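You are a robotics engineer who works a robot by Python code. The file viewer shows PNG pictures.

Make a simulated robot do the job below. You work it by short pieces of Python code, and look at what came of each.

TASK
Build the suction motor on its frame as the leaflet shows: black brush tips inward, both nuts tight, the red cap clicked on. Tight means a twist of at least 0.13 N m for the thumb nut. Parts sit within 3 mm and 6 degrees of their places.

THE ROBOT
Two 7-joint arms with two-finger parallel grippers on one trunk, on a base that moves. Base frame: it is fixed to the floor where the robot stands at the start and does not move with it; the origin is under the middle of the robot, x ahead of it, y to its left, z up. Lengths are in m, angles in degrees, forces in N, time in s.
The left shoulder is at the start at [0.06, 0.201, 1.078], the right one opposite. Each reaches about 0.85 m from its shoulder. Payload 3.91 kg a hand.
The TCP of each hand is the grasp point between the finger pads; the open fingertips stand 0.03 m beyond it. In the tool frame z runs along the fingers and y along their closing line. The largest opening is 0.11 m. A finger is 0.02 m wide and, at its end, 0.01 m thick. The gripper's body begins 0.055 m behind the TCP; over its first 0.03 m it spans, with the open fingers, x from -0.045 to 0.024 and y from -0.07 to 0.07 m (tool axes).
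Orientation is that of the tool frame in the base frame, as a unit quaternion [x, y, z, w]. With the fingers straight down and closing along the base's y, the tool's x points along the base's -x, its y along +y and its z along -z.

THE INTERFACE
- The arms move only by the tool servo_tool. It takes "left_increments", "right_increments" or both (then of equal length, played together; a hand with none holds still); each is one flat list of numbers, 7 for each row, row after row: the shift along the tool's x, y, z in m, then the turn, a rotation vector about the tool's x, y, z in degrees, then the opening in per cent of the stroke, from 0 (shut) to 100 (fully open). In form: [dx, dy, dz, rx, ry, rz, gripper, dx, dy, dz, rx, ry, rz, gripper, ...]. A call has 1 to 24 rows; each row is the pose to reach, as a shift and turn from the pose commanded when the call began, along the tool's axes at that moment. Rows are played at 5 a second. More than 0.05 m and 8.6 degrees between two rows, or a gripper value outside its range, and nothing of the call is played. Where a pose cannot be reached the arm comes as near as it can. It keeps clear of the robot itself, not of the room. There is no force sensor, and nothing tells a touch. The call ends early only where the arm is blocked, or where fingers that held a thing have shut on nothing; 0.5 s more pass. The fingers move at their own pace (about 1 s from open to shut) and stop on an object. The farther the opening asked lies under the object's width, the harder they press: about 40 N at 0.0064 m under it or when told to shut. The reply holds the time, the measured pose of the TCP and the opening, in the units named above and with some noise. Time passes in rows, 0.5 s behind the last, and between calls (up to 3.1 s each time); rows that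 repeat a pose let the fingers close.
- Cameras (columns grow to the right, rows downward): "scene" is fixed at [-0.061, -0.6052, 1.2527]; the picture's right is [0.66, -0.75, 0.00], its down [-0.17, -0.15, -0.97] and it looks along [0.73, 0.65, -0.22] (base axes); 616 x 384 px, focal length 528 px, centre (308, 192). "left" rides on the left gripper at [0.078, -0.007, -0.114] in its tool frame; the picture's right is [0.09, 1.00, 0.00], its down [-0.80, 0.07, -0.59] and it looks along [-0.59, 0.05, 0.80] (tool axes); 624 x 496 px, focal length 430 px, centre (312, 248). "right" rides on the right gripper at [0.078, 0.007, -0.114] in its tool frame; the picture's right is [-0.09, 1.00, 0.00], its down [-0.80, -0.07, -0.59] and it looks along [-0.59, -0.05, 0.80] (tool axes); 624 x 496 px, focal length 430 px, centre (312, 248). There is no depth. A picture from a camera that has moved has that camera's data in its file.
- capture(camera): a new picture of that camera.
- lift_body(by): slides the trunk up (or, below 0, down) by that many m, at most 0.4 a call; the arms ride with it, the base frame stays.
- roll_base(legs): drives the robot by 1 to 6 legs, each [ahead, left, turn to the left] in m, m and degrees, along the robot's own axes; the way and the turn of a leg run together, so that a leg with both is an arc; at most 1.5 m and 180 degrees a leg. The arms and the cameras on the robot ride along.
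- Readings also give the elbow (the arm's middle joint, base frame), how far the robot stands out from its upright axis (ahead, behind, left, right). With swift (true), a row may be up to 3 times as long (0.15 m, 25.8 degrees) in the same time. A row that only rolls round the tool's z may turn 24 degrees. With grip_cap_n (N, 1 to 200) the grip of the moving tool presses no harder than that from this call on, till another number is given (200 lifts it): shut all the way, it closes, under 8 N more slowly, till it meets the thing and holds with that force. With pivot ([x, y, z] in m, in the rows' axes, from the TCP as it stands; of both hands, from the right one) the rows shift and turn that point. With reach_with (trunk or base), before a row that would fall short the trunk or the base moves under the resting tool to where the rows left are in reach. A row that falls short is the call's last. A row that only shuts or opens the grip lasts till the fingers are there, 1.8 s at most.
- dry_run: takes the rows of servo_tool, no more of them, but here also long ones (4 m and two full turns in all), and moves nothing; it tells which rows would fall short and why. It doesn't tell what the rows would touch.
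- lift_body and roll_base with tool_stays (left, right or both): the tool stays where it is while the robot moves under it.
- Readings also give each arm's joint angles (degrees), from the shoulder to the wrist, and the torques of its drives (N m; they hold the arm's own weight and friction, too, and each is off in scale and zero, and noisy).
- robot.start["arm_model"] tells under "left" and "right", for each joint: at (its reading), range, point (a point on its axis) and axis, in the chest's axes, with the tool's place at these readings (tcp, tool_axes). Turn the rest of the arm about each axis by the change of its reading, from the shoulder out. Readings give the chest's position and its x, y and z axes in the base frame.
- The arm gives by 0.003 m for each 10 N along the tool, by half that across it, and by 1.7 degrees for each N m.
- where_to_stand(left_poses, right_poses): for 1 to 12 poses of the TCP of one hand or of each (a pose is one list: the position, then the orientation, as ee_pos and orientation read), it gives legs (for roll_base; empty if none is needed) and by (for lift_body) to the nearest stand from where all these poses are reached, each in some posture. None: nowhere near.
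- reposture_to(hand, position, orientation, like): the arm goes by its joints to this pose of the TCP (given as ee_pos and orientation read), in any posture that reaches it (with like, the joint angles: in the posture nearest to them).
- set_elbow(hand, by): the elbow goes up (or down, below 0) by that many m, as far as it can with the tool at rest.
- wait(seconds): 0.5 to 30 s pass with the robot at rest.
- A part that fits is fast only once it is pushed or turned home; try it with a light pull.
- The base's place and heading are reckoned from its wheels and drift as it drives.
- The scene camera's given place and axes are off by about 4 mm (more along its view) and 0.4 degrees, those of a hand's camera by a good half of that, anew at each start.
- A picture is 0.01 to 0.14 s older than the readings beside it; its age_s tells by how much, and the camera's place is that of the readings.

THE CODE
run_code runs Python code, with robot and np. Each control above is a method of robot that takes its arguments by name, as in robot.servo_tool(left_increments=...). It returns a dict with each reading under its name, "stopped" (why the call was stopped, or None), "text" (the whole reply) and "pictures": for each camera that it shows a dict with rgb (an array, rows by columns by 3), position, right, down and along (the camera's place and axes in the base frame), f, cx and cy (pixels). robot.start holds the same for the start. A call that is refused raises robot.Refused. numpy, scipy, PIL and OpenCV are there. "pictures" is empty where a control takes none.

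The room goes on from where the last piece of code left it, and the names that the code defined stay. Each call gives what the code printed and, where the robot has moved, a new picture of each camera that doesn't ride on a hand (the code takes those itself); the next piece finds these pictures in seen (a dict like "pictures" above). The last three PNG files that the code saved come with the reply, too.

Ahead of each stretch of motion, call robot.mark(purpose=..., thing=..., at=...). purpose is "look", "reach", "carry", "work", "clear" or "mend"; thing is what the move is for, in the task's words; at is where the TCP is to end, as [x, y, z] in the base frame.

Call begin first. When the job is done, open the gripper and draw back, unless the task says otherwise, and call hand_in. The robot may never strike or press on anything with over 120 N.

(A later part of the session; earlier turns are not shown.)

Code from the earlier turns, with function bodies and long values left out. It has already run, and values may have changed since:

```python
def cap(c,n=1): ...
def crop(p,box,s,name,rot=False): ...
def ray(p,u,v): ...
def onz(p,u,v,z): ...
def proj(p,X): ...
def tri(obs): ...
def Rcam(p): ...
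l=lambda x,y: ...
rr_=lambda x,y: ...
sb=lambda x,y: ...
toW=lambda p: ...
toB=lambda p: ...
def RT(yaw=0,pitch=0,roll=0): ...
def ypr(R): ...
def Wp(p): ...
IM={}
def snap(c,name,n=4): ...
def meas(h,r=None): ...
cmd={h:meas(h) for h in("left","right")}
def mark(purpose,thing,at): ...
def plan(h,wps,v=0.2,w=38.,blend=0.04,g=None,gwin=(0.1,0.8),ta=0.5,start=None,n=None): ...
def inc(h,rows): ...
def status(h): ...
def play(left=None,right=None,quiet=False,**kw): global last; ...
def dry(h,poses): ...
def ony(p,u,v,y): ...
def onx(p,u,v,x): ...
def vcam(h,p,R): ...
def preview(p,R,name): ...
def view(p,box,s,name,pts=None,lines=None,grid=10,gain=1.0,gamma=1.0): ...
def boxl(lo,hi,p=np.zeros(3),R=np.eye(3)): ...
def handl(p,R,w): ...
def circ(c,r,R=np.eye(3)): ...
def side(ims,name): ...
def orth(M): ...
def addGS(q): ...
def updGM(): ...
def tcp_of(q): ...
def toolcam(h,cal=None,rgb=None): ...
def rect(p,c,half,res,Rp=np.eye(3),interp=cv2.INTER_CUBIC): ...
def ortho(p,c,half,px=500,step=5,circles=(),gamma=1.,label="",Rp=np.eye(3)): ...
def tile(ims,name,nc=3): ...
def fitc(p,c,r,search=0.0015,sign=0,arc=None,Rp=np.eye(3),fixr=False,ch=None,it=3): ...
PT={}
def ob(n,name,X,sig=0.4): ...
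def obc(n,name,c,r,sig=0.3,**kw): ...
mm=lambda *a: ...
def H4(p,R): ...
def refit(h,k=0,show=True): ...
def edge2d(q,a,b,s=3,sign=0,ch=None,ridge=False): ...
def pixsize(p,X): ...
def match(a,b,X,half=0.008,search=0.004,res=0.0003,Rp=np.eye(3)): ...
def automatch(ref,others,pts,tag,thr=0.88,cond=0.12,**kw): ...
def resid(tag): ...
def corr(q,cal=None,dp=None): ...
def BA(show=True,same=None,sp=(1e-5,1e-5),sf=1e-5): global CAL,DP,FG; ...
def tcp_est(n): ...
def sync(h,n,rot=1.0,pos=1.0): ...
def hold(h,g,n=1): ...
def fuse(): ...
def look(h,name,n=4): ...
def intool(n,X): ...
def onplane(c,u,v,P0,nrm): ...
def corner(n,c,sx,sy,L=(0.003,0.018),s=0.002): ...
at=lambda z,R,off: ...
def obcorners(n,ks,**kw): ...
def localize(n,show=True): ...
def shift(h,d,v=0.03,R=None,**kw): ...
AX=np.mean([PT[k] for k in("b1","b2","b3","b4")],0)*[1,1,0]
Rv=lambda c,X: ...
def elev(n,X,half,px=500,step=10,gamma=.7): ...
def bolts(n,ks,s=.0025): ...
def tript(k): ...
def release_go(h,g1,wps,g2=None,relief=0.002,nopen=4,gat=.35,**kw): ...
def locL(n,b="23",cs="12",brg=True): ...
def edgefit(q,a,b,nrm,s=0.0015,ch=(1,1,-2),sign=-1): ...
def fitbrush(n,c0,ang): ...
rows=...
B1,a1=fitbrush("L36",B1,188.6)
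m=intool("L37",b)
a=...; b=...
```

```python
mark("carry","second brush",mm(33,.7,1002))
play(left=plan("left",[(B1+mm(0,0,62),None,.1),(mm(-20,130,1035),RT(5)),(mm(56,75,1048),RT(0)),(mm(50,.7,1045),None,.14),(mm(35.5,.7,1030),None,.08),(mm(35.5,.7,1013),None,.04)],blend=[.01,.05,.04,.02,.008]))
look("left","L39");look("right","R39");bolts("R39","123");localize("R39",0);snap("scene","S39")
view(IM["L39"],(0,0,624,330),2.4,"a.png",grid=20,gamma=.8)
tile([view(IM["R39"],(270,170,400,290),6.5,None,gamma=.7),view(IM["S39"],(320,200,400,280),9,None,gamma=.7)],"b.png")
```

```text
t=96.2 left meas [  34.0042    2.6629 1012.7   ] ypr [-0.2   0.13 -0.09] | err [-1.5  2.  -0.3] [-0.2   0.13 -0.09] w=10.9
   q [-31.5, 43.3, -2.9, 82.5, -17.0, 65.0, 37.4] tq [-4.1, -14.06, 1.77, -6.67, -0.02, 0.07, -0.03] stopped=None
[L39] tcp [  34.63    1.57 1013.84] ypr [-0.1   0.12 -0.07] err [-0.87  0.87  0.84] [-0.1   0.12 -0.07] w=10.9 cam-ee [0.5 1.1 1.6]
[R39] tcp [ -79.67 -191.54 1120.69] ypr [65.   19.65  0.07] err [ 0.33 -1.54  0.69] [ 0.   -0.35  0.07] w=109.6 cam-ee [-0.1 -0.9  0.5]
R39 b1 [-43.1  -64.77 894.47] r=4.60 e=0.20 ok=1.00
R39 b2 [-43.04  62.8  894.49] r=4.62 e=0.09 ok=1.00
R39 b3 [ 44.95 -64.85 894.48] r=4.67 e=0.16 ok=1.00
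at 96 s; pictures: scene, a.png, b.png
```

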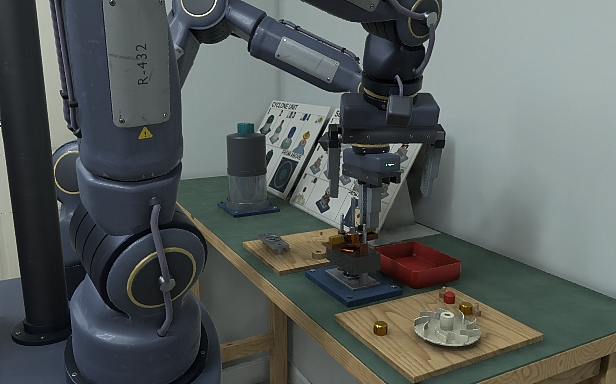

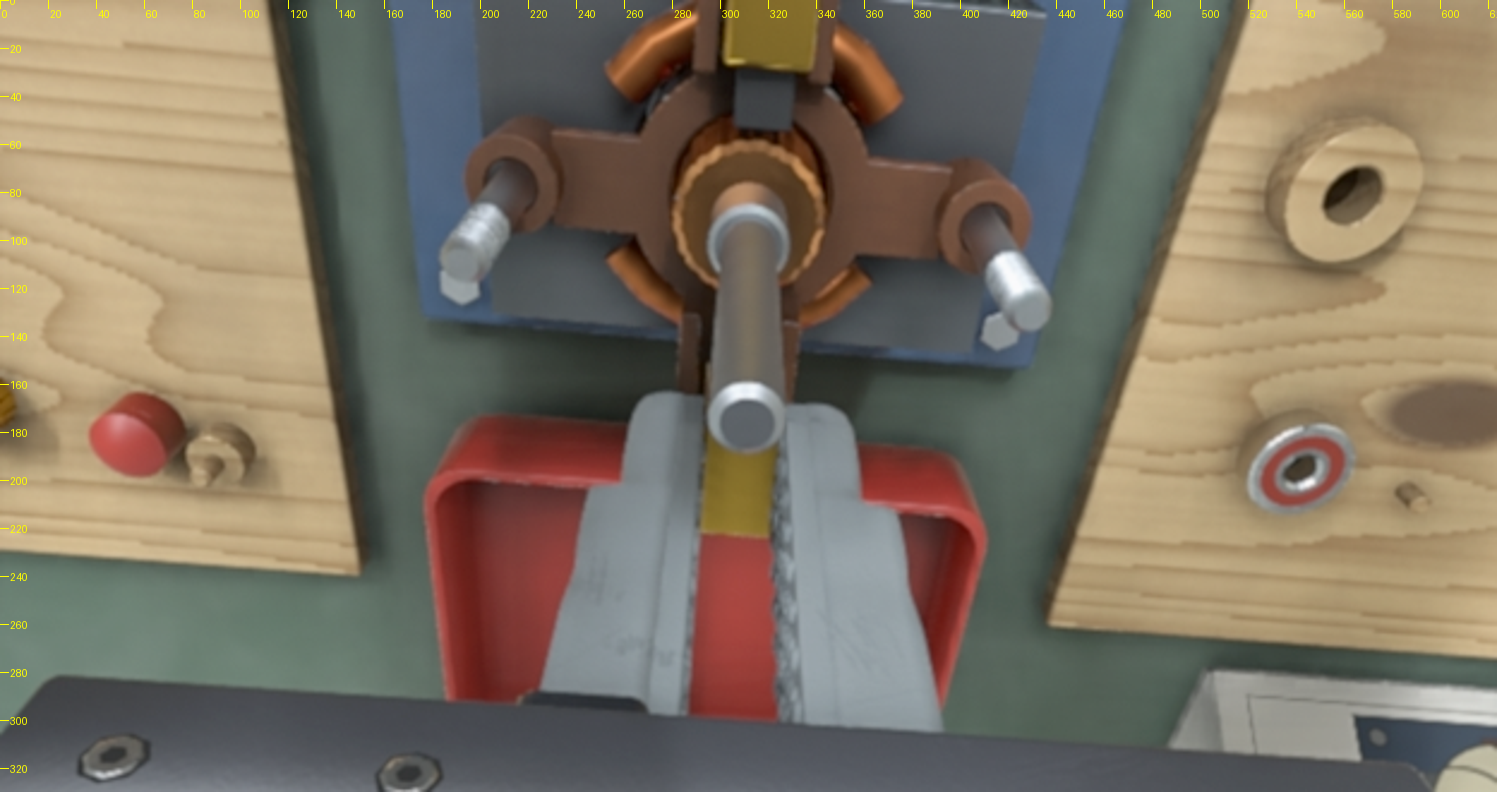

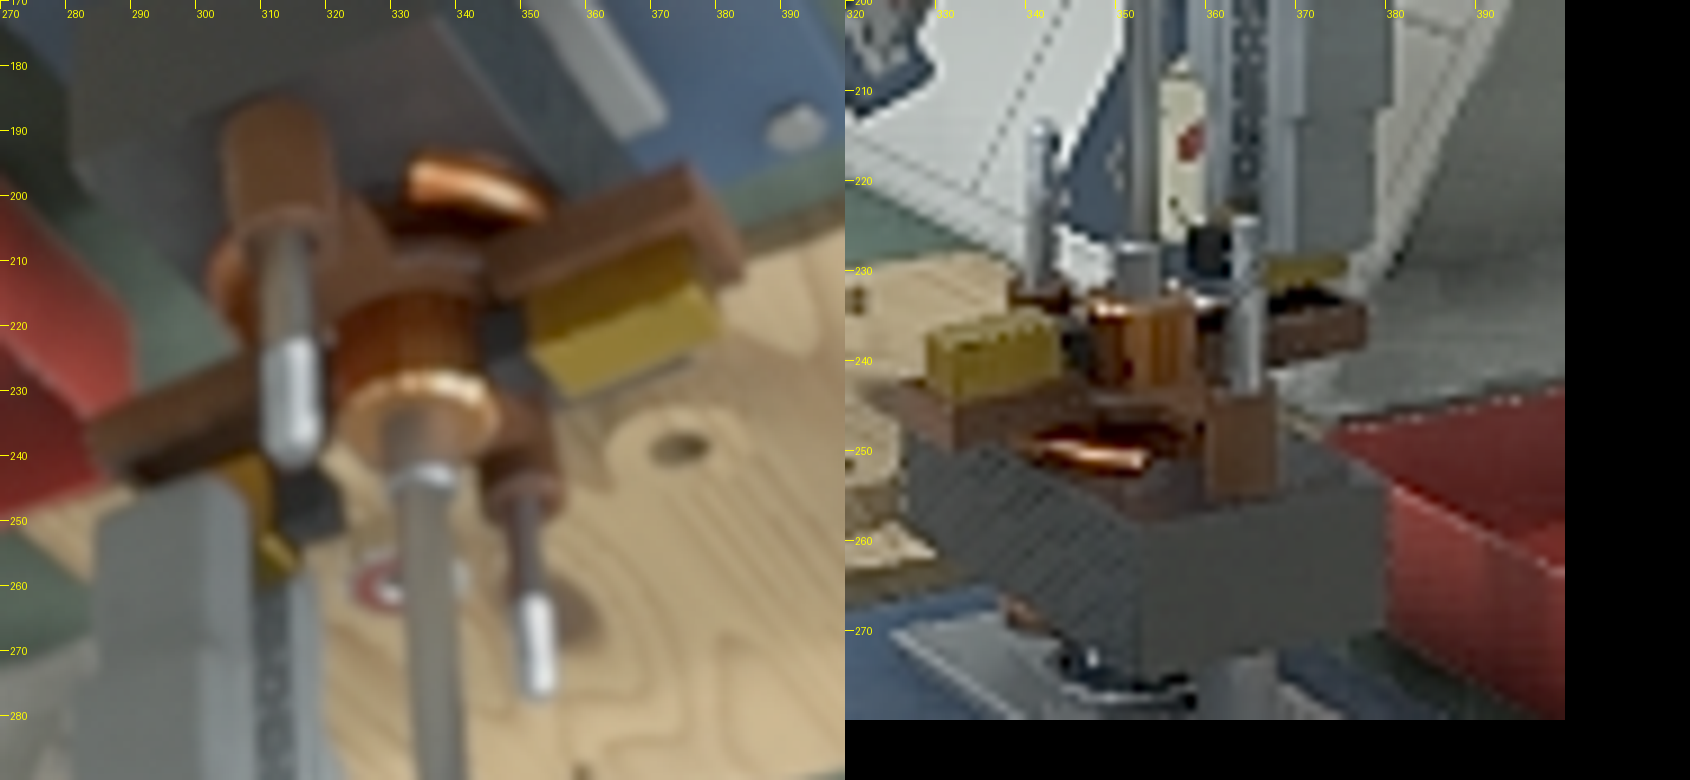

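```python
c=corr("L22");f=fitc(c,onz(c,1045/2,256/2,.9017),.0135,sign=0,arc=[(-40,120)]);print(f)
obc("L22","sock",f[0],.005,sign=1,search=.0012)
for n in("L20","L26","L28","L36"):
    try:obc(n,"sock",PT["sock"],.005,sign=1,search=.0015,arc=[(-20,200)] if n=="L36" else None)
    except Exception as e:print(e)
tript("sock")
def locF(n):
    obc(n,"brgL",PT["brgL"],.0102,sign=1,ch=[-1,1,1],search=.0025);obc(n,"sock",PT["sock"],.005,sign=1,search=.0022,sig=.5)
    obc(n,"b4",PT["b4"],.0046,sign=-1,search=.0025,arc=[(-150,60)],fixr=True,sig=.6);obc(n,"b3",PT["b3"],.0046,sign=-1,search=.0025,arc=[(-90,90)],fixr=True,sig=.7)
    return localize(n)
p,R=locF("L39");c=corr("L39")
print("comm",fitc(c,AX+mm(0,0,976),.011,sign=-1,ch=[1,0,0],arc=[(40,320)]))
print("collar",fitc(c,AX+mm(0,0,987),.0055,sign=-1,ch=[0,0,1],arc=[(70,290)]))
print("shaft",fitc(c,AX+mm(0,0,1038.7),.0028,sign=1,search=.001))
for s in(1,-1):print("sleeve",fitc(c,AX+mm(0,36*s,969.6),.0068,sign=0,arc=[(20,150)] if s>0 else [(210,340)],fixr=True))
bl_=boxl(mm(-11.1,-6,24.2),mm(12.9,6,38.3),p,R)
tile([ortho(c,mm(15,.7,968.5),(.04,.046),1000,5,gamma=.6),view(corr("R39"),(275,215,340,270),9,None,gamma=.6,lines=bl_+[[mm(47.6,-9,970.5),mm(47.6,10.4,970.5)],[mm(47.6,-9,970.5),mm(17,-9,968.8)]])],"a.png")
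```

```text
(array([0.0083, 0.1307, 0.9017]), np.float64(0.012325378961471262), np.float64(0.10999395445397947), np.float64(0.6296296296296297))
L22 sock [  6.24 130.54 901.7 ] r=5.93 e=0.10 ok=1.00
L20 sock [  6.31 130.54 901.7 ] r=5.92 e=0.09 ok=1.00
L26 sock [  6.24 130.48 901.7 ] r=5.98 e=0.13 ok=1.00
L28 sock [  6.44 130.6  901.7 ] r=6.06 e=0.12 ok=1.00
L36 sock [  6.11 130.8  901.7 ] r=5.84 e=0.06 ok=1.00
sock [  6.44 130.77 901.29] [array([-0. ,  0.1]), array([0.1, 0. ]), array([0.1, 0.1]), array([-0. , -0.3]), array([-0.1, -0. ])]
L39 brgL [ 72.75 148.69 899.65] r=10.16 e=0.04 ok=0.97
L39 sock [  5.44 130.8  901.29] r=6.04 e=0.05 ok=1.00
L39 b4 [ 44.32  64.72 894.48] r=4.60 e=0.10 ok=1.00
L39 b3 [ 44.23 -63.23 894.48] r=4.60 e=0.14 ok=1.00
<L39> tcp [  35.51    1.41 1013.88] ypr [-0.12  0.14 -0.08] dp [-0.18  0.66  0.49 -0.43 -0.38  0.05] res [-0.8 -0.3  0.5  0.2  0.4  0.8  0.1  0.4]
comm (array([ 0.0008, -0.    ,  0.976 ]), np.float64(0.01109235676365151), np.float64(0.0891351075245194), np.float64(1.0))
collar (array([ 0.0009, -0.0001,  0.987 ]), np.float64(0.005674424096007855), np.float64(0.02359535864924177), np.float64(1.0))
shaft (array([ 0.0016, -0.0001,  1.0387]), np.float64(0.0026947492553847283), np.float64(0.018902562103247523), np.float64(1.0))
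sleeve (array([0.0006, 0.0365, 0.9696]), 0.0068, np.float64(0.0870751801716448), np.float64(0.7727272727272727))
sleeve (array([ 0.0006, -0.0358,  0.9696]), 0.0068, np.float64(0.056386794195543814), np.float64(0.9090909090909091))
at 96 s; pictures: none, as the robot has not moved
```

View /workdir/runs/start0/a.png

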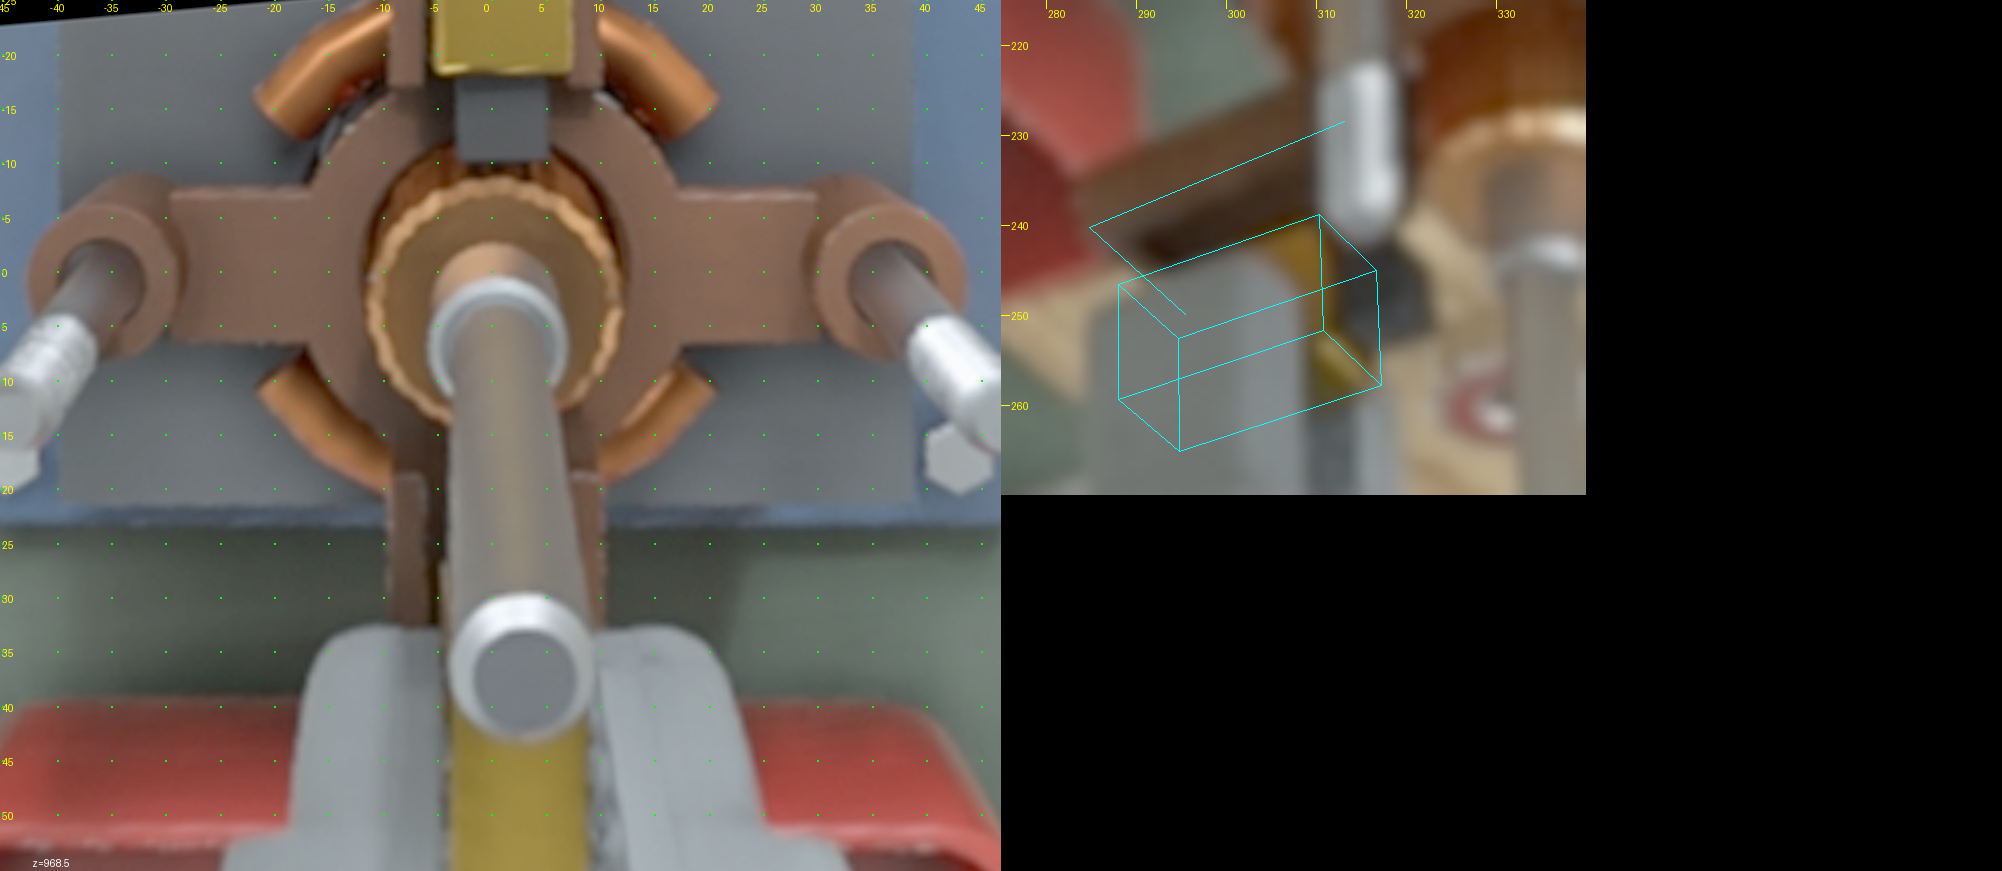

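```python
shift("left",mm(-2.9,-1.1,-4.3),v=.012)
look("left","L40");p,R=locF("L40");c=corr("L40");look("right","R40");bolts("R40","123");localize("R40",0)
print("collar",fitc(c,AX+mm(0,0,987),.0055,sign=-1,ch=[0,0,1],arc=[(70,290)]))
bl_=boxl(mm(-11.1,-6,24.2),mm(12.9,6,38.3),p,R)
tile([ortho(c,mm(15,.7,968.5),(.04,.03),650,5,gamma=.6),view(corr("R40"),(275,215,340,270),12,None,gamma=.6,lines=bl_)],"a.png")
```

```text
t=97.4 left meas [  31.1385    0.9201 1008.3   ] ypr [-0.2   0.13 -0.09] | err [-1.5  1.3 -0.4] [-0.2   0.13 -0.09] w=10.9
   q [-31.7, 43.5, -3.0, 83.2, -17.1, 64.1, 37.8] tq [-4.35, -13.72, 1.75, -6.72, -0.02, -0.01, -0.01] stopped=None
[L40] tcp [  31.65   -0.18 1008.8 ] ypr [-0.1   0.12 -0.12] err [-0.95  0.22  0.1 ] [-0.1   0.12 -0.12] w=10.9 cam-ee [0.2 1.  0.3]
L40 brgL [ 72.54 148.64 899.65] r=10.15 e=0.04 ok=1.00
L40 sock [  5.31 130.7  901.29] r=6.06 e=0.08 ok=1.00
L40 b4 [ 44.19  64.76 894.48] r=4.60 e=0.16 ok=1.00
L40 b3 [ 44.17 -62.97 894.48] r=4.60 e=0.16 ok=1.00
<L40> tcp [  32.58   -0.44 1009.06] ypr [-0.13  0.15 -0.13] dp [-0.27  0.82  0.33 -0.45 -0.48  0.18] res [-0.9 -0.2  0.7  0.3  0.3  0.8 -0.2  0.2]
[R40] tcp [ -79.67 -191.56 1120.7 ] ypr [65.   19.65  0.07] err [ 0.33 -1.56  0.7 ] [ 0.   -0.35  0.07] w=109.6 cam-ee [-0.1 -0.9  0.5]
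R40 b1 [-43.13 -64.83 894.47] r=4.54 e=0.13 ok=1.00
R40 b2 [-43.12  62.79 894.49] r=4.56 e=0.07 ok=1.00
R40 b3 [ 44.96 -64.86 894.48] r=4.64 e=0.16 ok=1.00
collar (array([0.0009, 0.0001, 0.987 ]), np.float64(0.005681106442861046), np.float64(0.02927497827444293), np.float64(1.0))
at 97 s; pictures: scene, a.png
```

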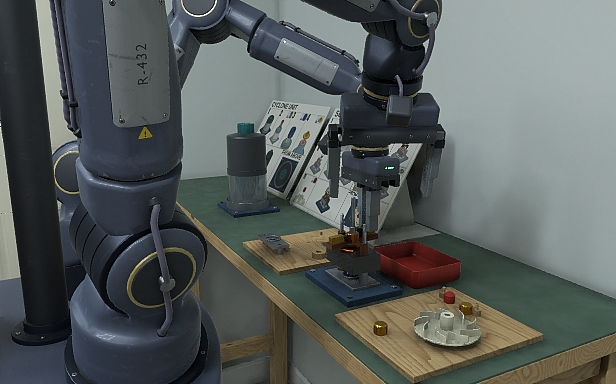

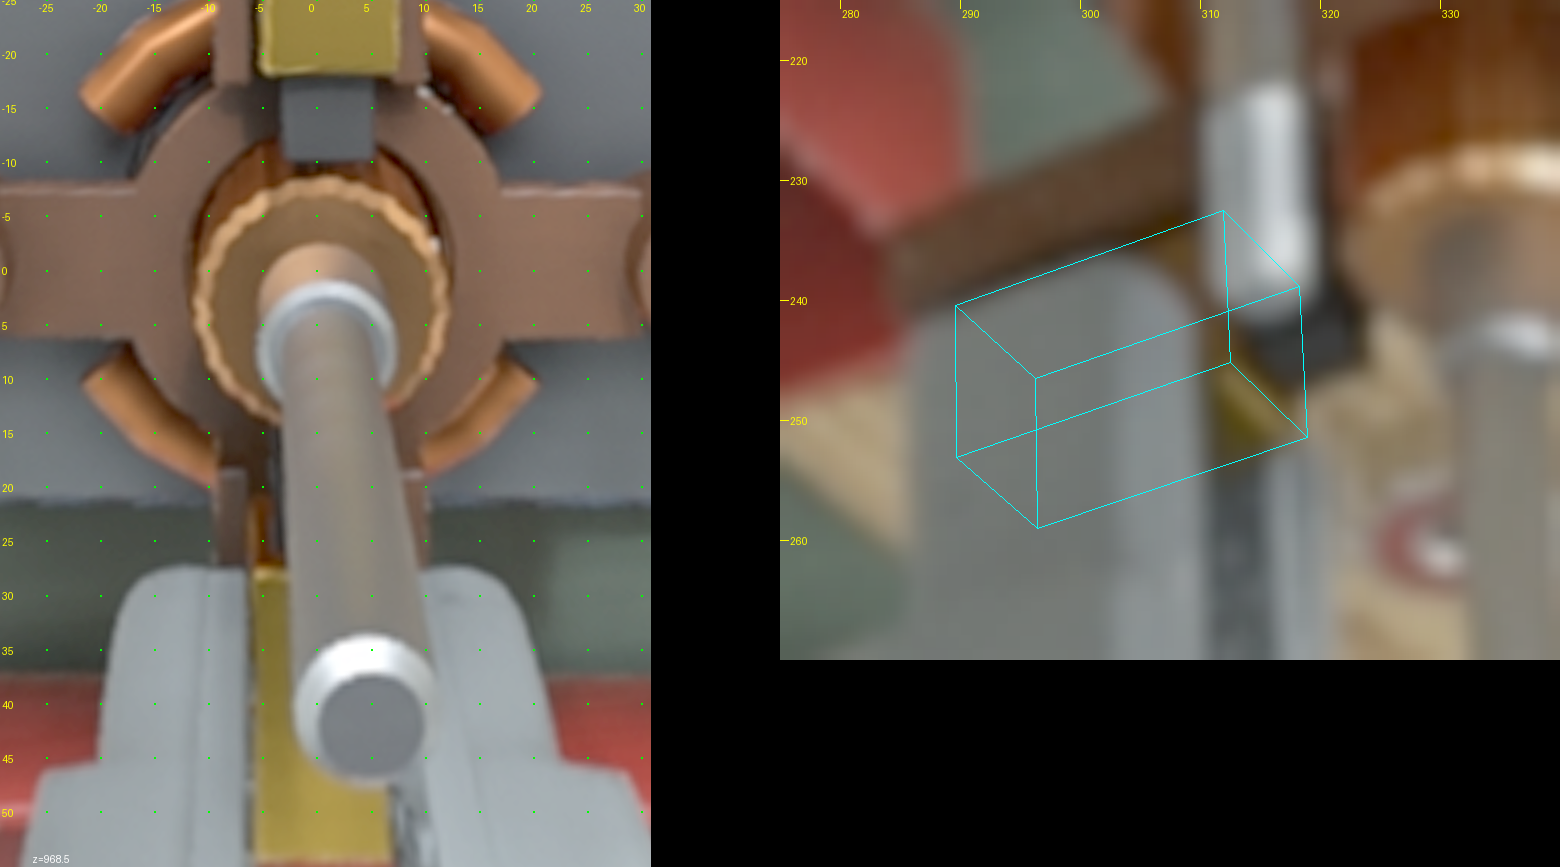

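```python
p0=cmd["left"][0]
play(left=plan("left",[(p0+mm(0,.8,0),None,.004),(p0+mm(0.1,.8,-3),None),(p0+mm(0.4,.8,-7),None)],v=.01,blend=.0004,ta=.3))
look("left","L41");p,R=locF("L41");c=corr("L41");look("right","R41");bolts("R41","123");localize("R41",0);snap("scene","S41")
print("collar",fitc(c,AX+mm(0,0,987),.0055,sign=-1,ch=[0,0,1],arc=[(70,290)]))
tile([ortho(c,mm(15,.7,968.5),(.04,.03),600,5,gamma=.6),view(corr("R41"),(270,170,400,280),7,None,gamma=.6)],"a.png",1)
```

```text
t=99.0 left meas [  31.0394    3.1315 1000.8   ] ypr [-0.2   0.13 -0.09] | err [-2.   2.7 -0.9] [-0.2   0.13 -0.09] w=10.9
   q [-31.4, 43.8, -3.1, 84.0, -17.2, 63.0, 37.8] tq [-4.17, -14.27, 1.65, -6.04, -0.09, -0.05, -0.02] stopped=None
[L41] tcp [  31.12    1.19 1002.42] ypr [-0.11  0.2  -0.13] err [-1.88  0.79  0.72] [-0.11  0.2  -0.13] w=10.9 cam-ee [-0.6 -0.6  2.4]
L41 brgL [ 72.49 148.51 899.65] r=10.15 e=0.04 ok=1.00
L41 sock [  5.23 130.57 901.29] r=6.02 e=0.08 ok=1.00
L41 b4 [ 43.98  64.45 894.48] r=4.60 e=0.12 ok=1.00
L41 b3 [ 45.78 -63.26 894.48] r=4.60 e=0.38 ok=0.75
<L41> tcp [  31.94    1.02 1002.62] ypr [-0.17  0.22 -0.12] dp [-0.16  0.71  0.32 -0.41 -0.59  1.  ] res [-0.8  0.1  0.5  0.7  0.7  1.6 -0.1 -3.4]
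[R41] tcp [ -79.67 -191.57 1120.71] ypr [65.01 19.66  0.07] err [ 0.33 -1.57  0.71] [ 0.01 -0.34  0.07] w=109.6 cam-ee [-0.1 -0.8  0.5]
R41 b1 [-43.15 -64.72 894.47] r=4.60 e=0.16 ok=1.00
R41 b2 [-43.17  62.83 894.49] r=4.60 e=0.10 ok=1.00
R41 b3 [ 44.93 -64.9  894.48] r=4.68 e=0.15 ok=1.00
collar (array([ 0.0004, -0.0001,  0.987 ]), np.float64(0.005658510367667279), np.float64(0.02317927995027511), np.float64(1.0))
at 99 s; pictures: scene, a.png
```

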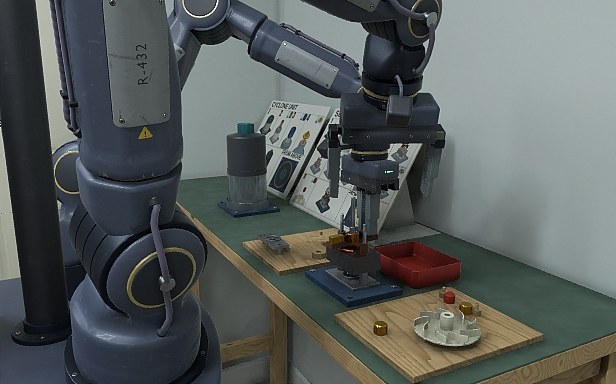

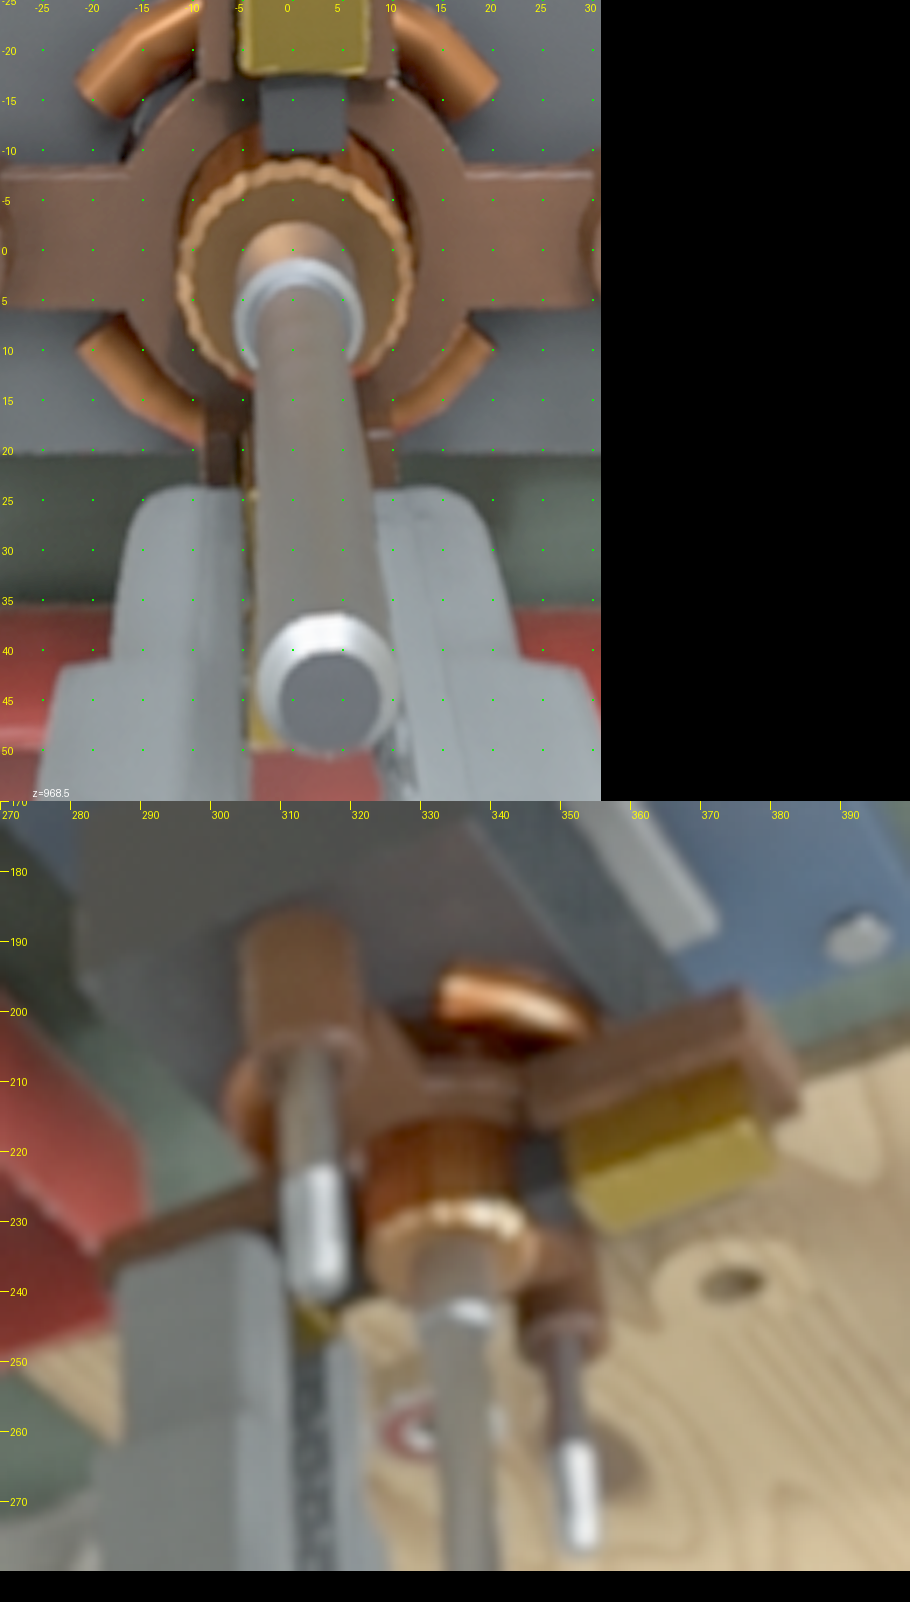

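```python
BK=(PT["bk1"]+PT["bk2"])/2
mark("reach","top bracket",BK+mm(0,0,20))
rows=release_go("left",.028,[(mm(36,1,1088),None,.13),(mm(-48,205,1085),None),(BK+mm(0,0,52),RT(.1),.16)],g2=.104,blend=[.018,.06],nopen=3,relief=.0,gat=.45)
print(len(rows));play(left=rows,grip_cap_n=200)
look("left","L42");look("right","R42");bolts("R42","123");localize("R42",0);snap("scene","S42")
view(IM["L42"],(0,0,624,330),2.4,"a.png",grid=20,gamma=.8)
tile([view(IM["R42"],(270,170,400,290),6,None,gamma=.7),view(IM["S42"],(315,200,395,280),9,None,gamma=.7)],"b.png")
```

```text
18
t=103.5 left meas [-55.8477 222.7831 963.1   ] ypr [ 0.02 -0.05 -0.36] | err [-2.3  2.2  1.4] [-0.08 -0.05 -0.36] w=103.8
   q [-12.4, 21.2, -11.7, 115.6, -21.8, 46.2, 16.6] tq [-2.95, -9.37, 1.64, -4.92, -0.1, 0.02, -0.01] stopped=None
[L42] tcp [-55.18 220.86 962.52] ypr [-0.05 -0.06 -0.31] err [-1.63  0.25  0.83] [-0.15 -0.06 -0.31] w=103.8 cam-ee [ 0.5 -0.6 -1.9]
[R42] tcp [ -79.73 -190.88 1120.84] ypr [65.01 19.64  0.06] err [ 0.27 -0.88  0.84] [ 0.01 -0.36  0.06] w=109.6 cam-ee [-0.  -0.9  0.5]
R42 b1 [-43.36 -64.76 894.47] r=4.51 e=0.18 ok=1.00
R42 b2 [-42.77  63.01 894.49] r=4.54 e=0.16 ok=1.00
R42 b3 [ 44.99 -64.71 894.48] r=4.69 e=0.11 ok=1.00
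at 103 s; pictures: scene, a.png, b.png
```

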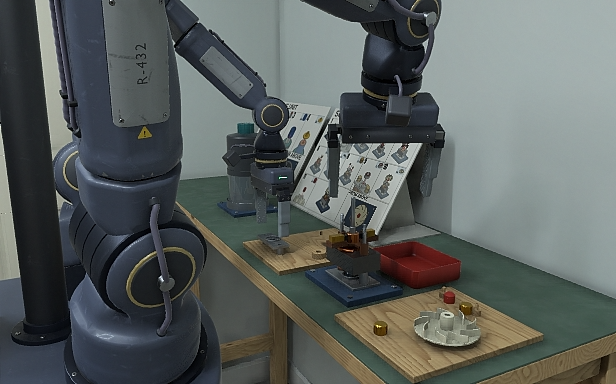

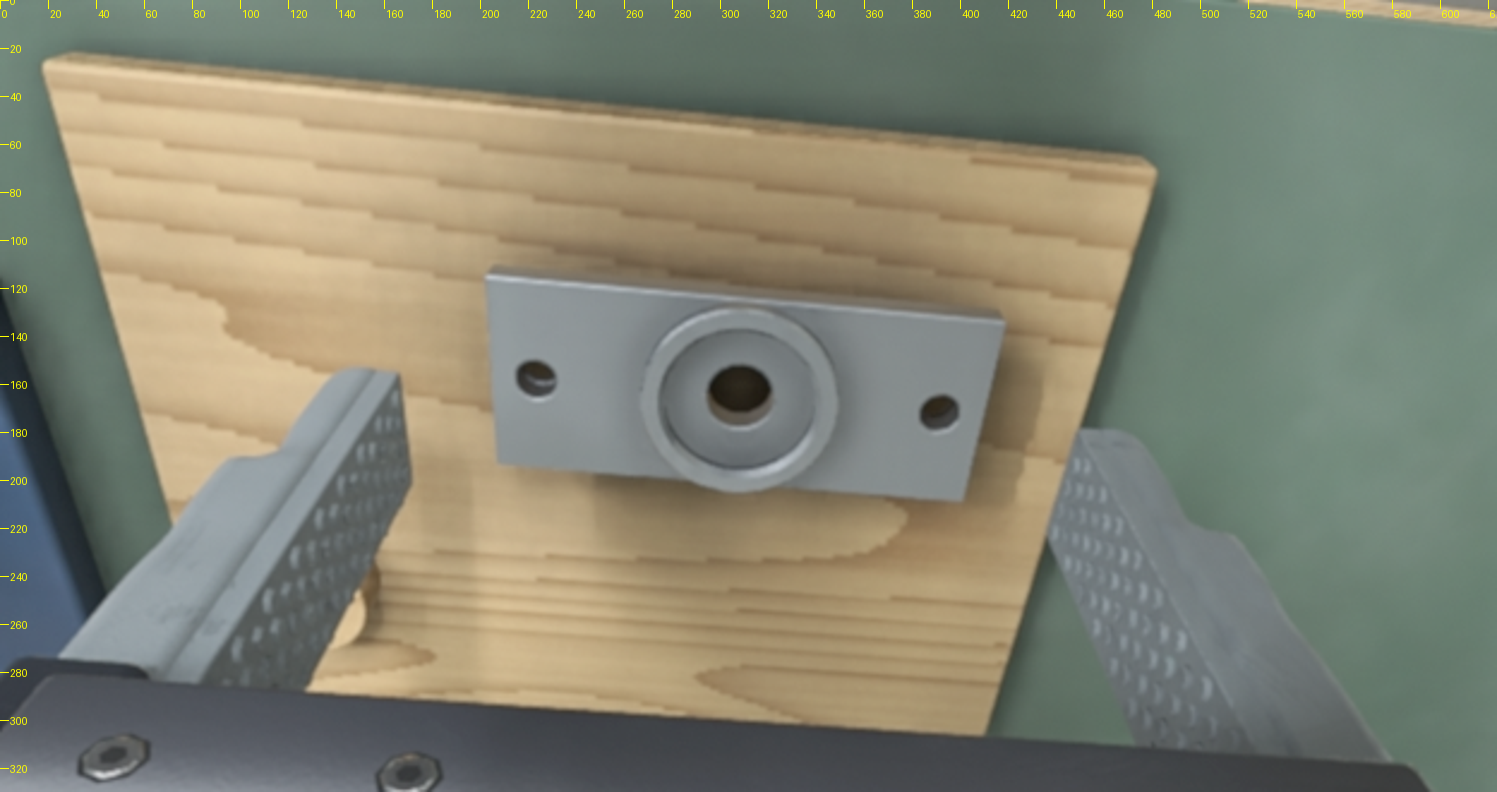

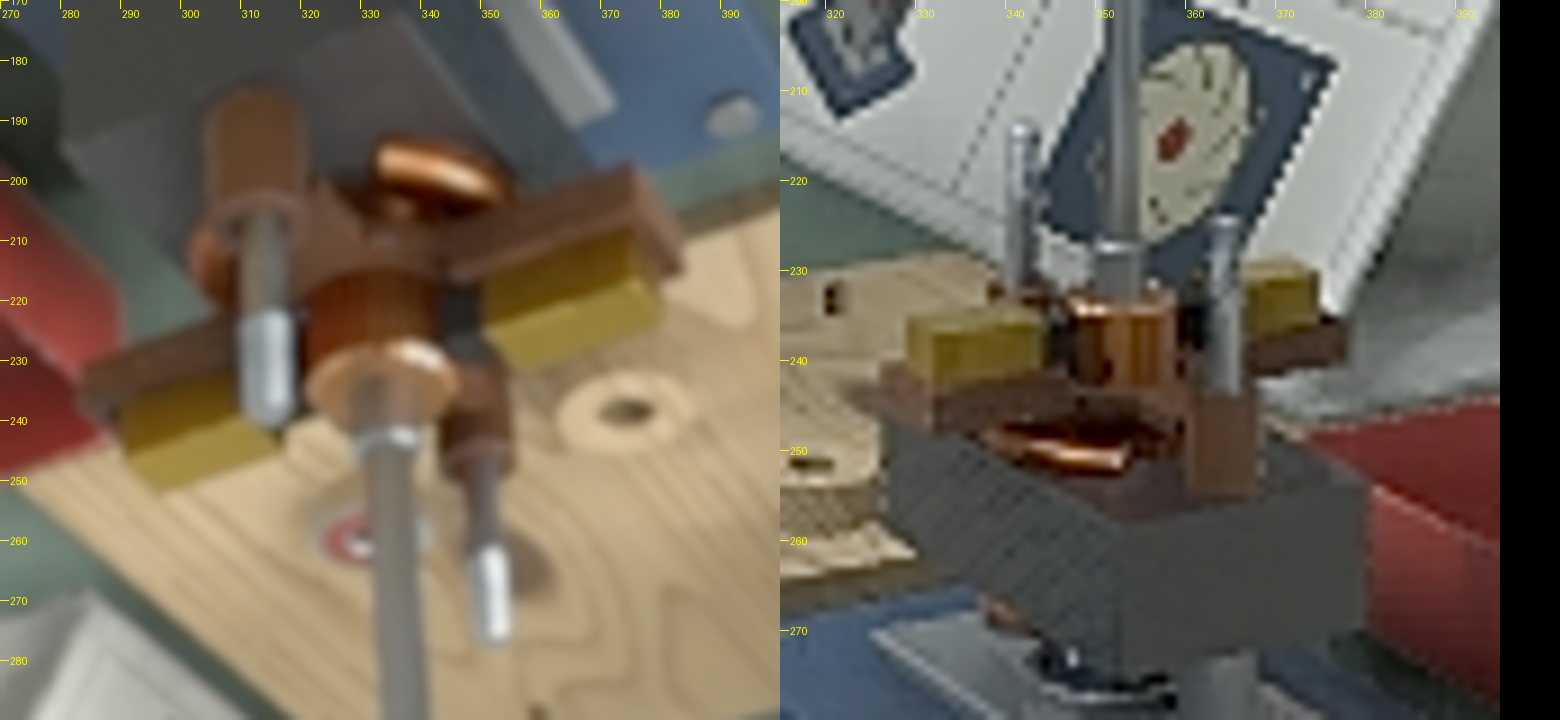

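```python
for k in("bk1","bk2"):obc("L42",k,PT[k],.0036,sign=1,search=.002)
p,R=localize("L42");print(fitc(corr("L42"),BK,.0058,sign=1,search=.001,arc=[(80,280)]))
sync("left","L42",rot=.6)
play(left=plan("left",[(BK+mm(0,0,45),RT(.1)),(BK+mm(0,0,19.5),None)],v=.06,ta=.4,blend=.005))
p,R=look("left","L43");c=corr("L43")
hs=[fitc(c,PT[k],.0036,sign=1,search=.002) for k in("bk1","bk2")]
for f in hs:print(f,intool("L43",f[0])*1000)
m=intool("L43",(hs[0][0]+hs[1][0])/2)
view(IM["L43"],(0,0,624,330),2,"a.png",grid=20,gamma=.8)
if all(f[2]<.12 and f[3]>.9 for f in hs) and abs(m[0])<.002 and abs(m[1])<.002:
    play(left=hold("left",0.0),grip_cap_n=35)
    p,R=look("left","L44");c=corr("L44")
    for k in("bk1","bk2"):
        f=fitc(c,PT[k],.0036,sign=1,search=.002);print(f,intool("L44",f[0])*1000)
    view(IM["L44"],(0,0,624,330),2,"a.png",grid=20,gamma=.8)
```

```text
L42 bk1 [-55.01 184.61 909.69] r=3.51 e=0.04 ok=1.00
L42 bk2 [-54.98 256.8  909.68] r=3.47 e=0.05 ok=1.00
<L42> tcp [-53.77 220.79 962.49] ypr [-0.04 -0.03 -0.32] dp [-0.18  1.03  0.85 -0.51 -0.06 -0.28] res [ 0.6  0.8 -0.7 -0.4]
(array([-0.0537,  0.2206,  0.9097]), np.float64(0.005764711960572473), np.float64(0.03028284584002689), np.float64(0.9402985074626866))
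t=104.7 left meas [-53.7731 222.4013 929.    ] ypr [0.27 0.2  0.15] | err [-0.2  1.8 -0.2] [0.17 0.2  0.15] w=103.8
   q [-11.4, 25.7, -12.8, 117.1, -23.4, 39.8, 18.2] tq [-2.96, -9.64, 1.4, -4.3, -0.09, -0.06, -0.01] stopped=None
[L43] tcp [-53.55 221.21 929.35] ypr [0.37 0.22 0.18] err [-0.    0.6   0.16] [0.27 0.22 0.18] w=103.8 cam-ee [-0.3  0.9 -0. ]
(array([-0.0541,  0.1843,  0.9097]), np.float64(0.0035379401802820235), np.float64(0.04382799584937537), np.float64(1.0)) [  0.8596 -36.9588  19.5423]
(array([-0.054 ,  0.2564,  0.9097]), np.float64(0.003489412017177422), np.float64(0.07139227803299614), np.float64(1.0)) [ 0.2826 35.0804 19.776 ]
t=106.3 left meas [-53.7947 222.1787 929.    ] ypr [0.27 0.07 0.25] | err [-0.2  1.6 -0.2] [0.17 0.07 0.25] w=87.1
   q [-11.4, 25.8, -12.7, 117.0, -23.3, 40.0, 18.0] tq [-2.28, -9.65, 1.0, -3.98, -0.13, 0.13, -0.06] stopped=None
[L44] tcp [-53.9  220.63 929.16] ypr [0.28 0.05 0.18] err [-0.36  0.02 -0.03] [0.18 0.05 0.18] w=87.1 cam-ee [-1.   0.1 -0.4]
(array([-0.054 ,  0.1848,  0.9097]), np.float64(0.0035602652280549863), np.float64(0.07378646690867899), np.float64(1.0)) [  0.2536 -35.8487  19.3471]
(array([-0.0542,  0.2568,  0.9097]), np.float64(0.003471418272428888), np.float64(0.07839222558996949), np.float64(1.0)) [ 0.0949 36.1106 19.5894]
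at 106 s; pictures: scene, a.png
```

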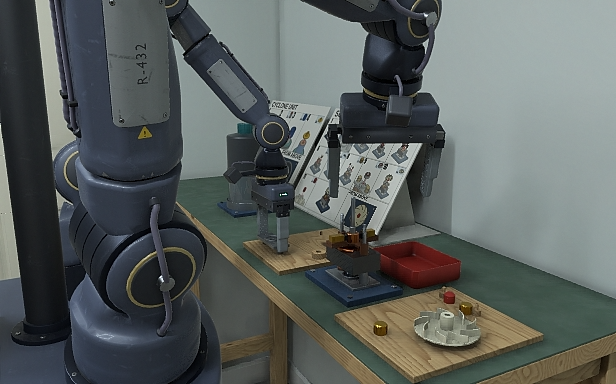

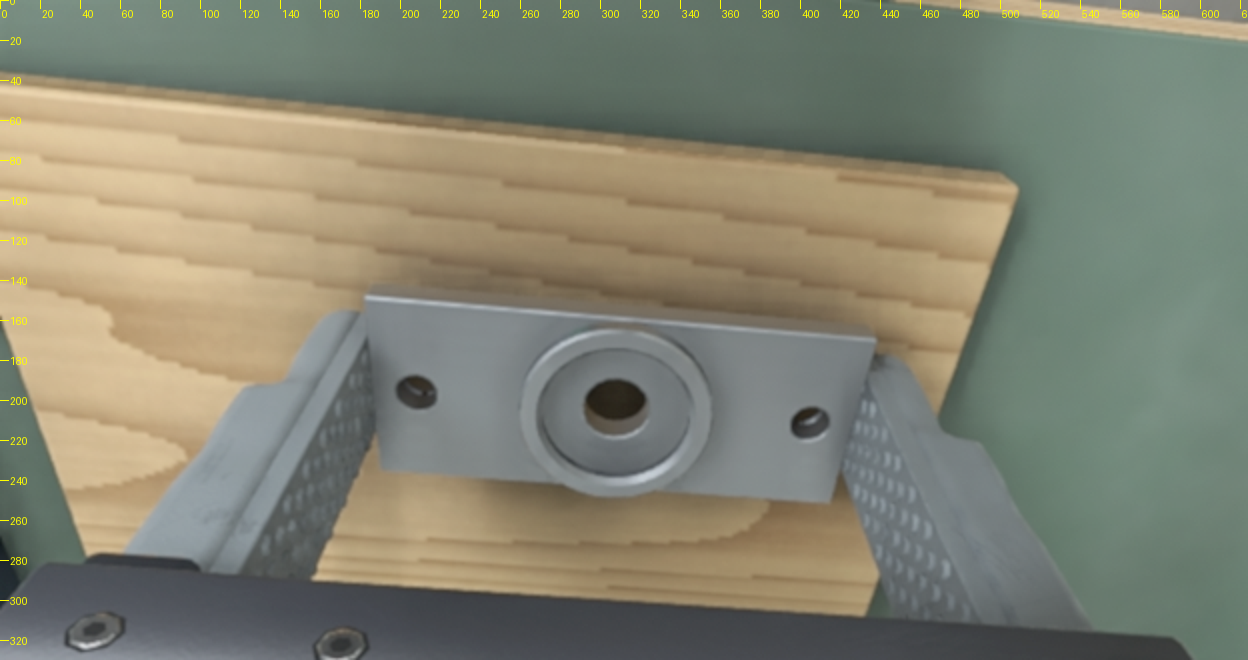

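```python
mark("carry","top bracket",AX+mm(0,0,1009))
play(left=plan("left",[(BK+mm(0,0,50),None,.1),(mm(-42,185,1097),RT(0)),(AX+mm(0,0,1098),None,.18),(AX+mm(0,0,1069),None,.06)],blend=[.01,.06,.014]))
look("left","L45");p,R=locL("L45",b="2");c=corr("L45")
for s in(1,-1):
    f=fitc(c,p+R@mm(.2,36*s,19.5),.0036,sign=1,search=.001,Rp=R);print(f,intool("L45",f[0])*1000,"bottom",(f[0]+R@mm(0,0,20))*1000)
print("comm",fitc(c,AX+mm(0,0,976),.011,sign=-1,ch=[1,0,0],arc=[(100,155),(205,260)],fixr=True))
print("collar",fitc(c,AX+mm(0,0,987),.0056,sign=-1,ch=[0,0,1],arc=[(110,250)],fixr=True))
view(IM["L45"],(0,0,624,330),2.4,"a.png",grid=20,gamma=.8)
```

```text
t=109.8 left meas [   2.0897    0.6951 1067.3   ] ypr [0.27 0.07 0.25] | err [ 0.7  0.  -1.7] [0.27 0.07 0.25] w=87.1
   q [-34.6, 36.3, -1.4, 84.2, -16.9, 71.6, 40.5] tq [-3.54, -12.99, 1.82, -6.81, -0.05, 0.03, -0.06] stopped=None
[L45] tcp [   2.44    0.14 1067.83] ypr [0.37 0.01 0.27] err [ 1.02 -0.53 -1.17] [0.37 0.01 0.27] w=87.1 cam-ee [-0.   2.   0.3]
L45 b2 [-43.43  64.88 894.49] r=4.62 e=0.10 ok=1.00
L45 brgL [ 73.05 148.89 899.65] r=10.10 e=0.05 ok=1.00
L45 p1 [-0.6  0.4  0. ]
L45 p2 [-0.4 -0.2  0. ]
<L45> tcp [   3.01   -0.07 1067.74] ypr [0.34 0.03 0.25] dp [-0.19  0.34  0.4  -0.31 -0.58  0.25] res [-0.   1.2 -0.8 -0.1 -0.5 -0.1  1.6 -0.5]
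(array([0.0027, 0.036 , 1.0484]), np.float64(0.003482983246571622), np.float64(0.09693408881607875), np.float64(1.0)) [ 0.1404 36.0274 19.5   ] bottom [   2.6824   36.1241 1028.398 ]
(array([ 0.0031, -0.0359,  1.0481]), np.float64(0.003516708676692198), np.float64(0.06969190023492738), np.float64(1.0)) [  0.1702 -35.8759  19.5   ] bottom [   3.0743  -35.7774 1028.0828]
comm (array([0.0005, 0.0001, 0.976 ]), 0.011, np.float64(0.08451759845099459), np.float64(1.0))
collar (array([0.0007, 0.0001, 0.987 ]), 0.0056, np.float64(0.030361469747852178), np.float64(1.0))
at 110 s; pictures: scene, a.png
```

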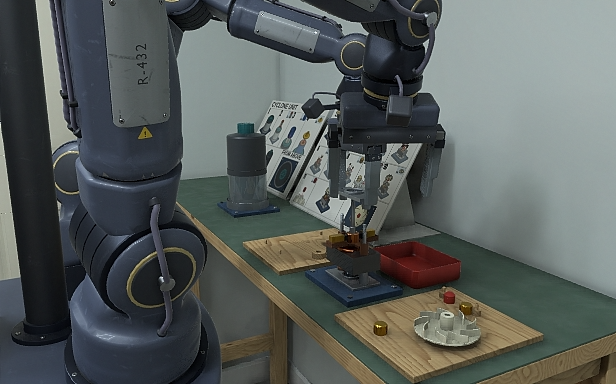

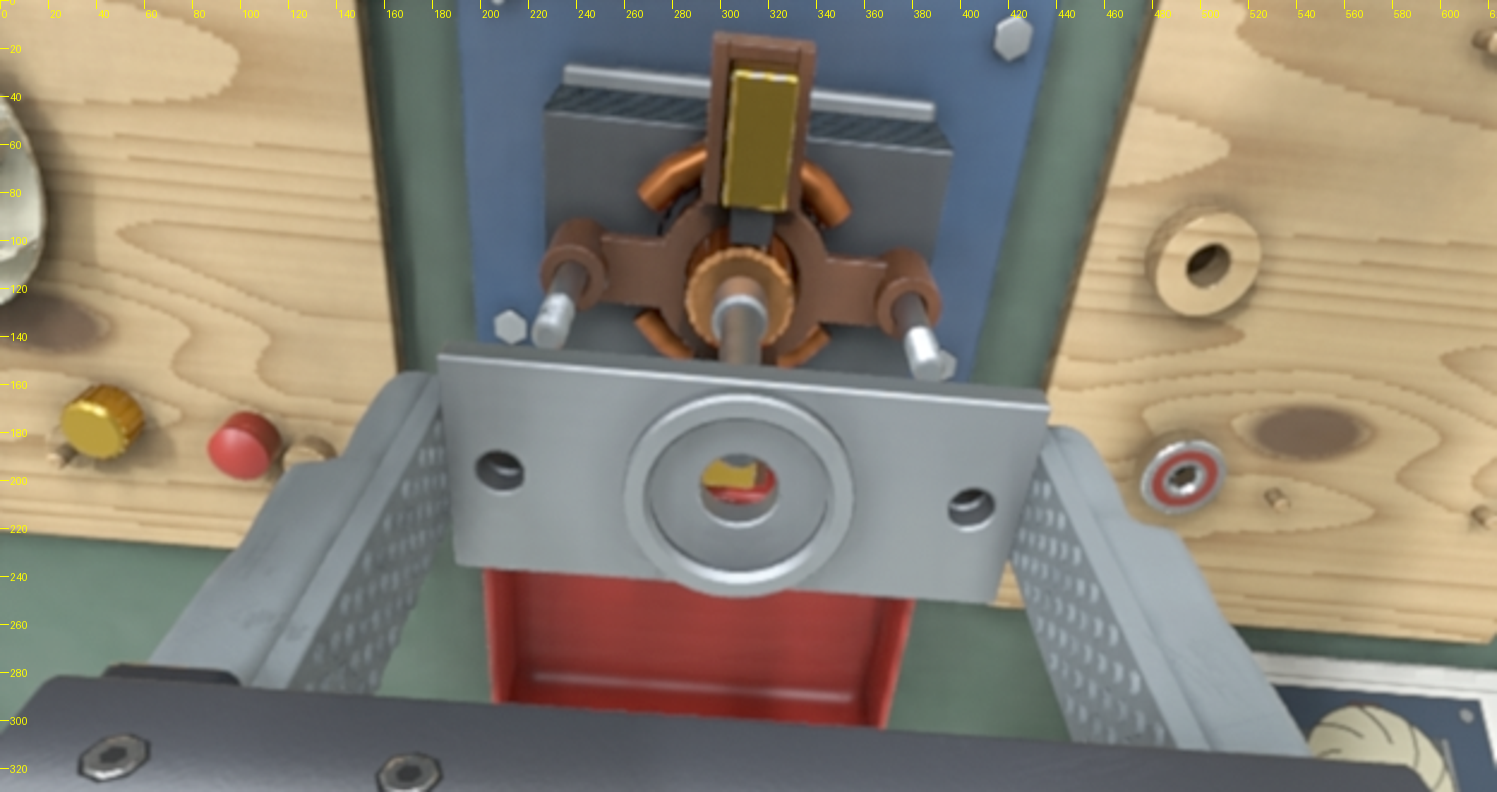

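```python
sync("left","L45")
T0=mm(1.25,.35,0)
play(left=plan("left",[(T0+mm(0,0,1065),RT(0.05),.015),(T0+mm(0,0,1048),None),(T0+mm(0,0,1034),None,.02)],v=.035,blend=.002,ta=.3))
look("left","L46");p,R=locL("L46",b="2");c=corr("L46")
f=fitc(c,p+R@mm(.2,0,15.3),.017,sign=0,search=.001,Rp=R);print(f,intool("L46",f[0])*1000)
if p[2]<1.0355 and abs(p[0]-T0[0])<.0012:
    play(left=plan("left",[(T0+mm(0,0,1015),None)],v=.035,ta=.3))
    look("left","L47");p,R=locL("L47",b="2",brg=False)
look("right","R47");bolts("R47","123");localize("R47",0)
view(IM["L47" if "L47" in IM else "L46"],(100,0,520,310),3,"a.png",grid=20,gamma=.8)
view(IM["R47"],(270,170,400,290),6,"b.png",gamma=.7)
```

```text
t=111.8 left meas [  -0.0415    2.3406 1034.5   ] ypr [ 0.02  0.02 -0.11] | err [-1.3  2.   0.5] [-0.03  0.02 -0.11] w=87.1
   q [-33.8, 37.8, -1.7, 88.3, -17.5, 65.7, 40.8] tq [-3.35, -11.71, 1.84, -5.23, 0.1, 0.46, -0.16] stopped=None
[L46] tcp [  -0.29    0.81 1034.86] ypr [ 0.04  0.07 -0.04] err [-1.54  0.46  0.86] [-0.01  0.07 -0.04] w=87.1 cam-ee [-1.2  0.1 -0. ]
L46 b2 [-43.83  64.69 894.49] r=4.55 e=0.15 ok=1.00
L46 brgL [ 72.42 148.66 899.65] r=10.08 e=0.05 ok=0.96
L46 p1 [-0.9 -0.1  0. ]
L46 p2 [-0.8 -0.4  0. ]
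<L46> tcp [   0.7     0.8  1034.73] ypr [-0.02  0.11 -0.04] dp [-0.02  0.63  0.69 -0.57 -0.58  0.7 ] res [-0.3  0.9 -1.1  0.4  0.3 -0.2  1.6 -0.9]
(array([0.0001, 0.0008, 1.0194]), np.float64(0.017241048632930907), np.float64(0.08611020692559507), np.float64(0.8888888888888888)) [ 0.6359  0.0267 15.3   ]
t=113.2 left meas [  -1.7795    1.5663 1015.3   ] ypr [ 0.02  0.13 -0.09] | err [-3.   1.2  0.3] [-0.03  0.13 -0.09] w=87.1
   q [-33.3, 39.3, -2.0, 89.9, -17.9, 62.6, 41.1] tq [-3.53, -11.96, 1.94, -4.91, 0.13, 0.56, -0.14] stopped=None
[L47] tcp [  -1.35    0.19 1015.62] ypr [ 0.05  0.18 -0.05] err [-2.6  -0.16  0.62] [ 0.    0.18 -0.05] w=87.1 cam-ee [ 0.2  0.4 -0.1]
L47 b2 [-44.78  64.44 894.49] r=4.58 e=0.13 ok=1.00
L47 p1 [-1.8 -0.6  0. ]
L47 p2 [-1.8 -0.2  0. ]
<L47> tcp [   0.5     0.48 1015.31] ypr [ 0.03  0.23 -0.04] dp [ 0.14  1.18  1.36 -0.9  -0.08  0.36] res [-0.5  1.8  0.9 -0.3 -0.1 -0.6]
[R47] tcp [ -79.6  -191.63 1120.72] ypr [65.   19.66  0.08] err [ 0.4  -1.63  0.72] [ 0.   -0.34  0.08] w=109.6 cam-ee [ 0.1 -0.9  0.4]
R47 b1 [-42.84 -64.67 894.47] r=4.85 e=0.25 ok=1.00
R47 b2 [-43.22  62.73 894.49] r=4.61 e=0.11 ok=1.00
R47 b3 [ 44.96 -64.79 894.48] r=4.62 e=0.14 ok=1.00
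at 113 s; pictures: scene, a.png, b.png
```

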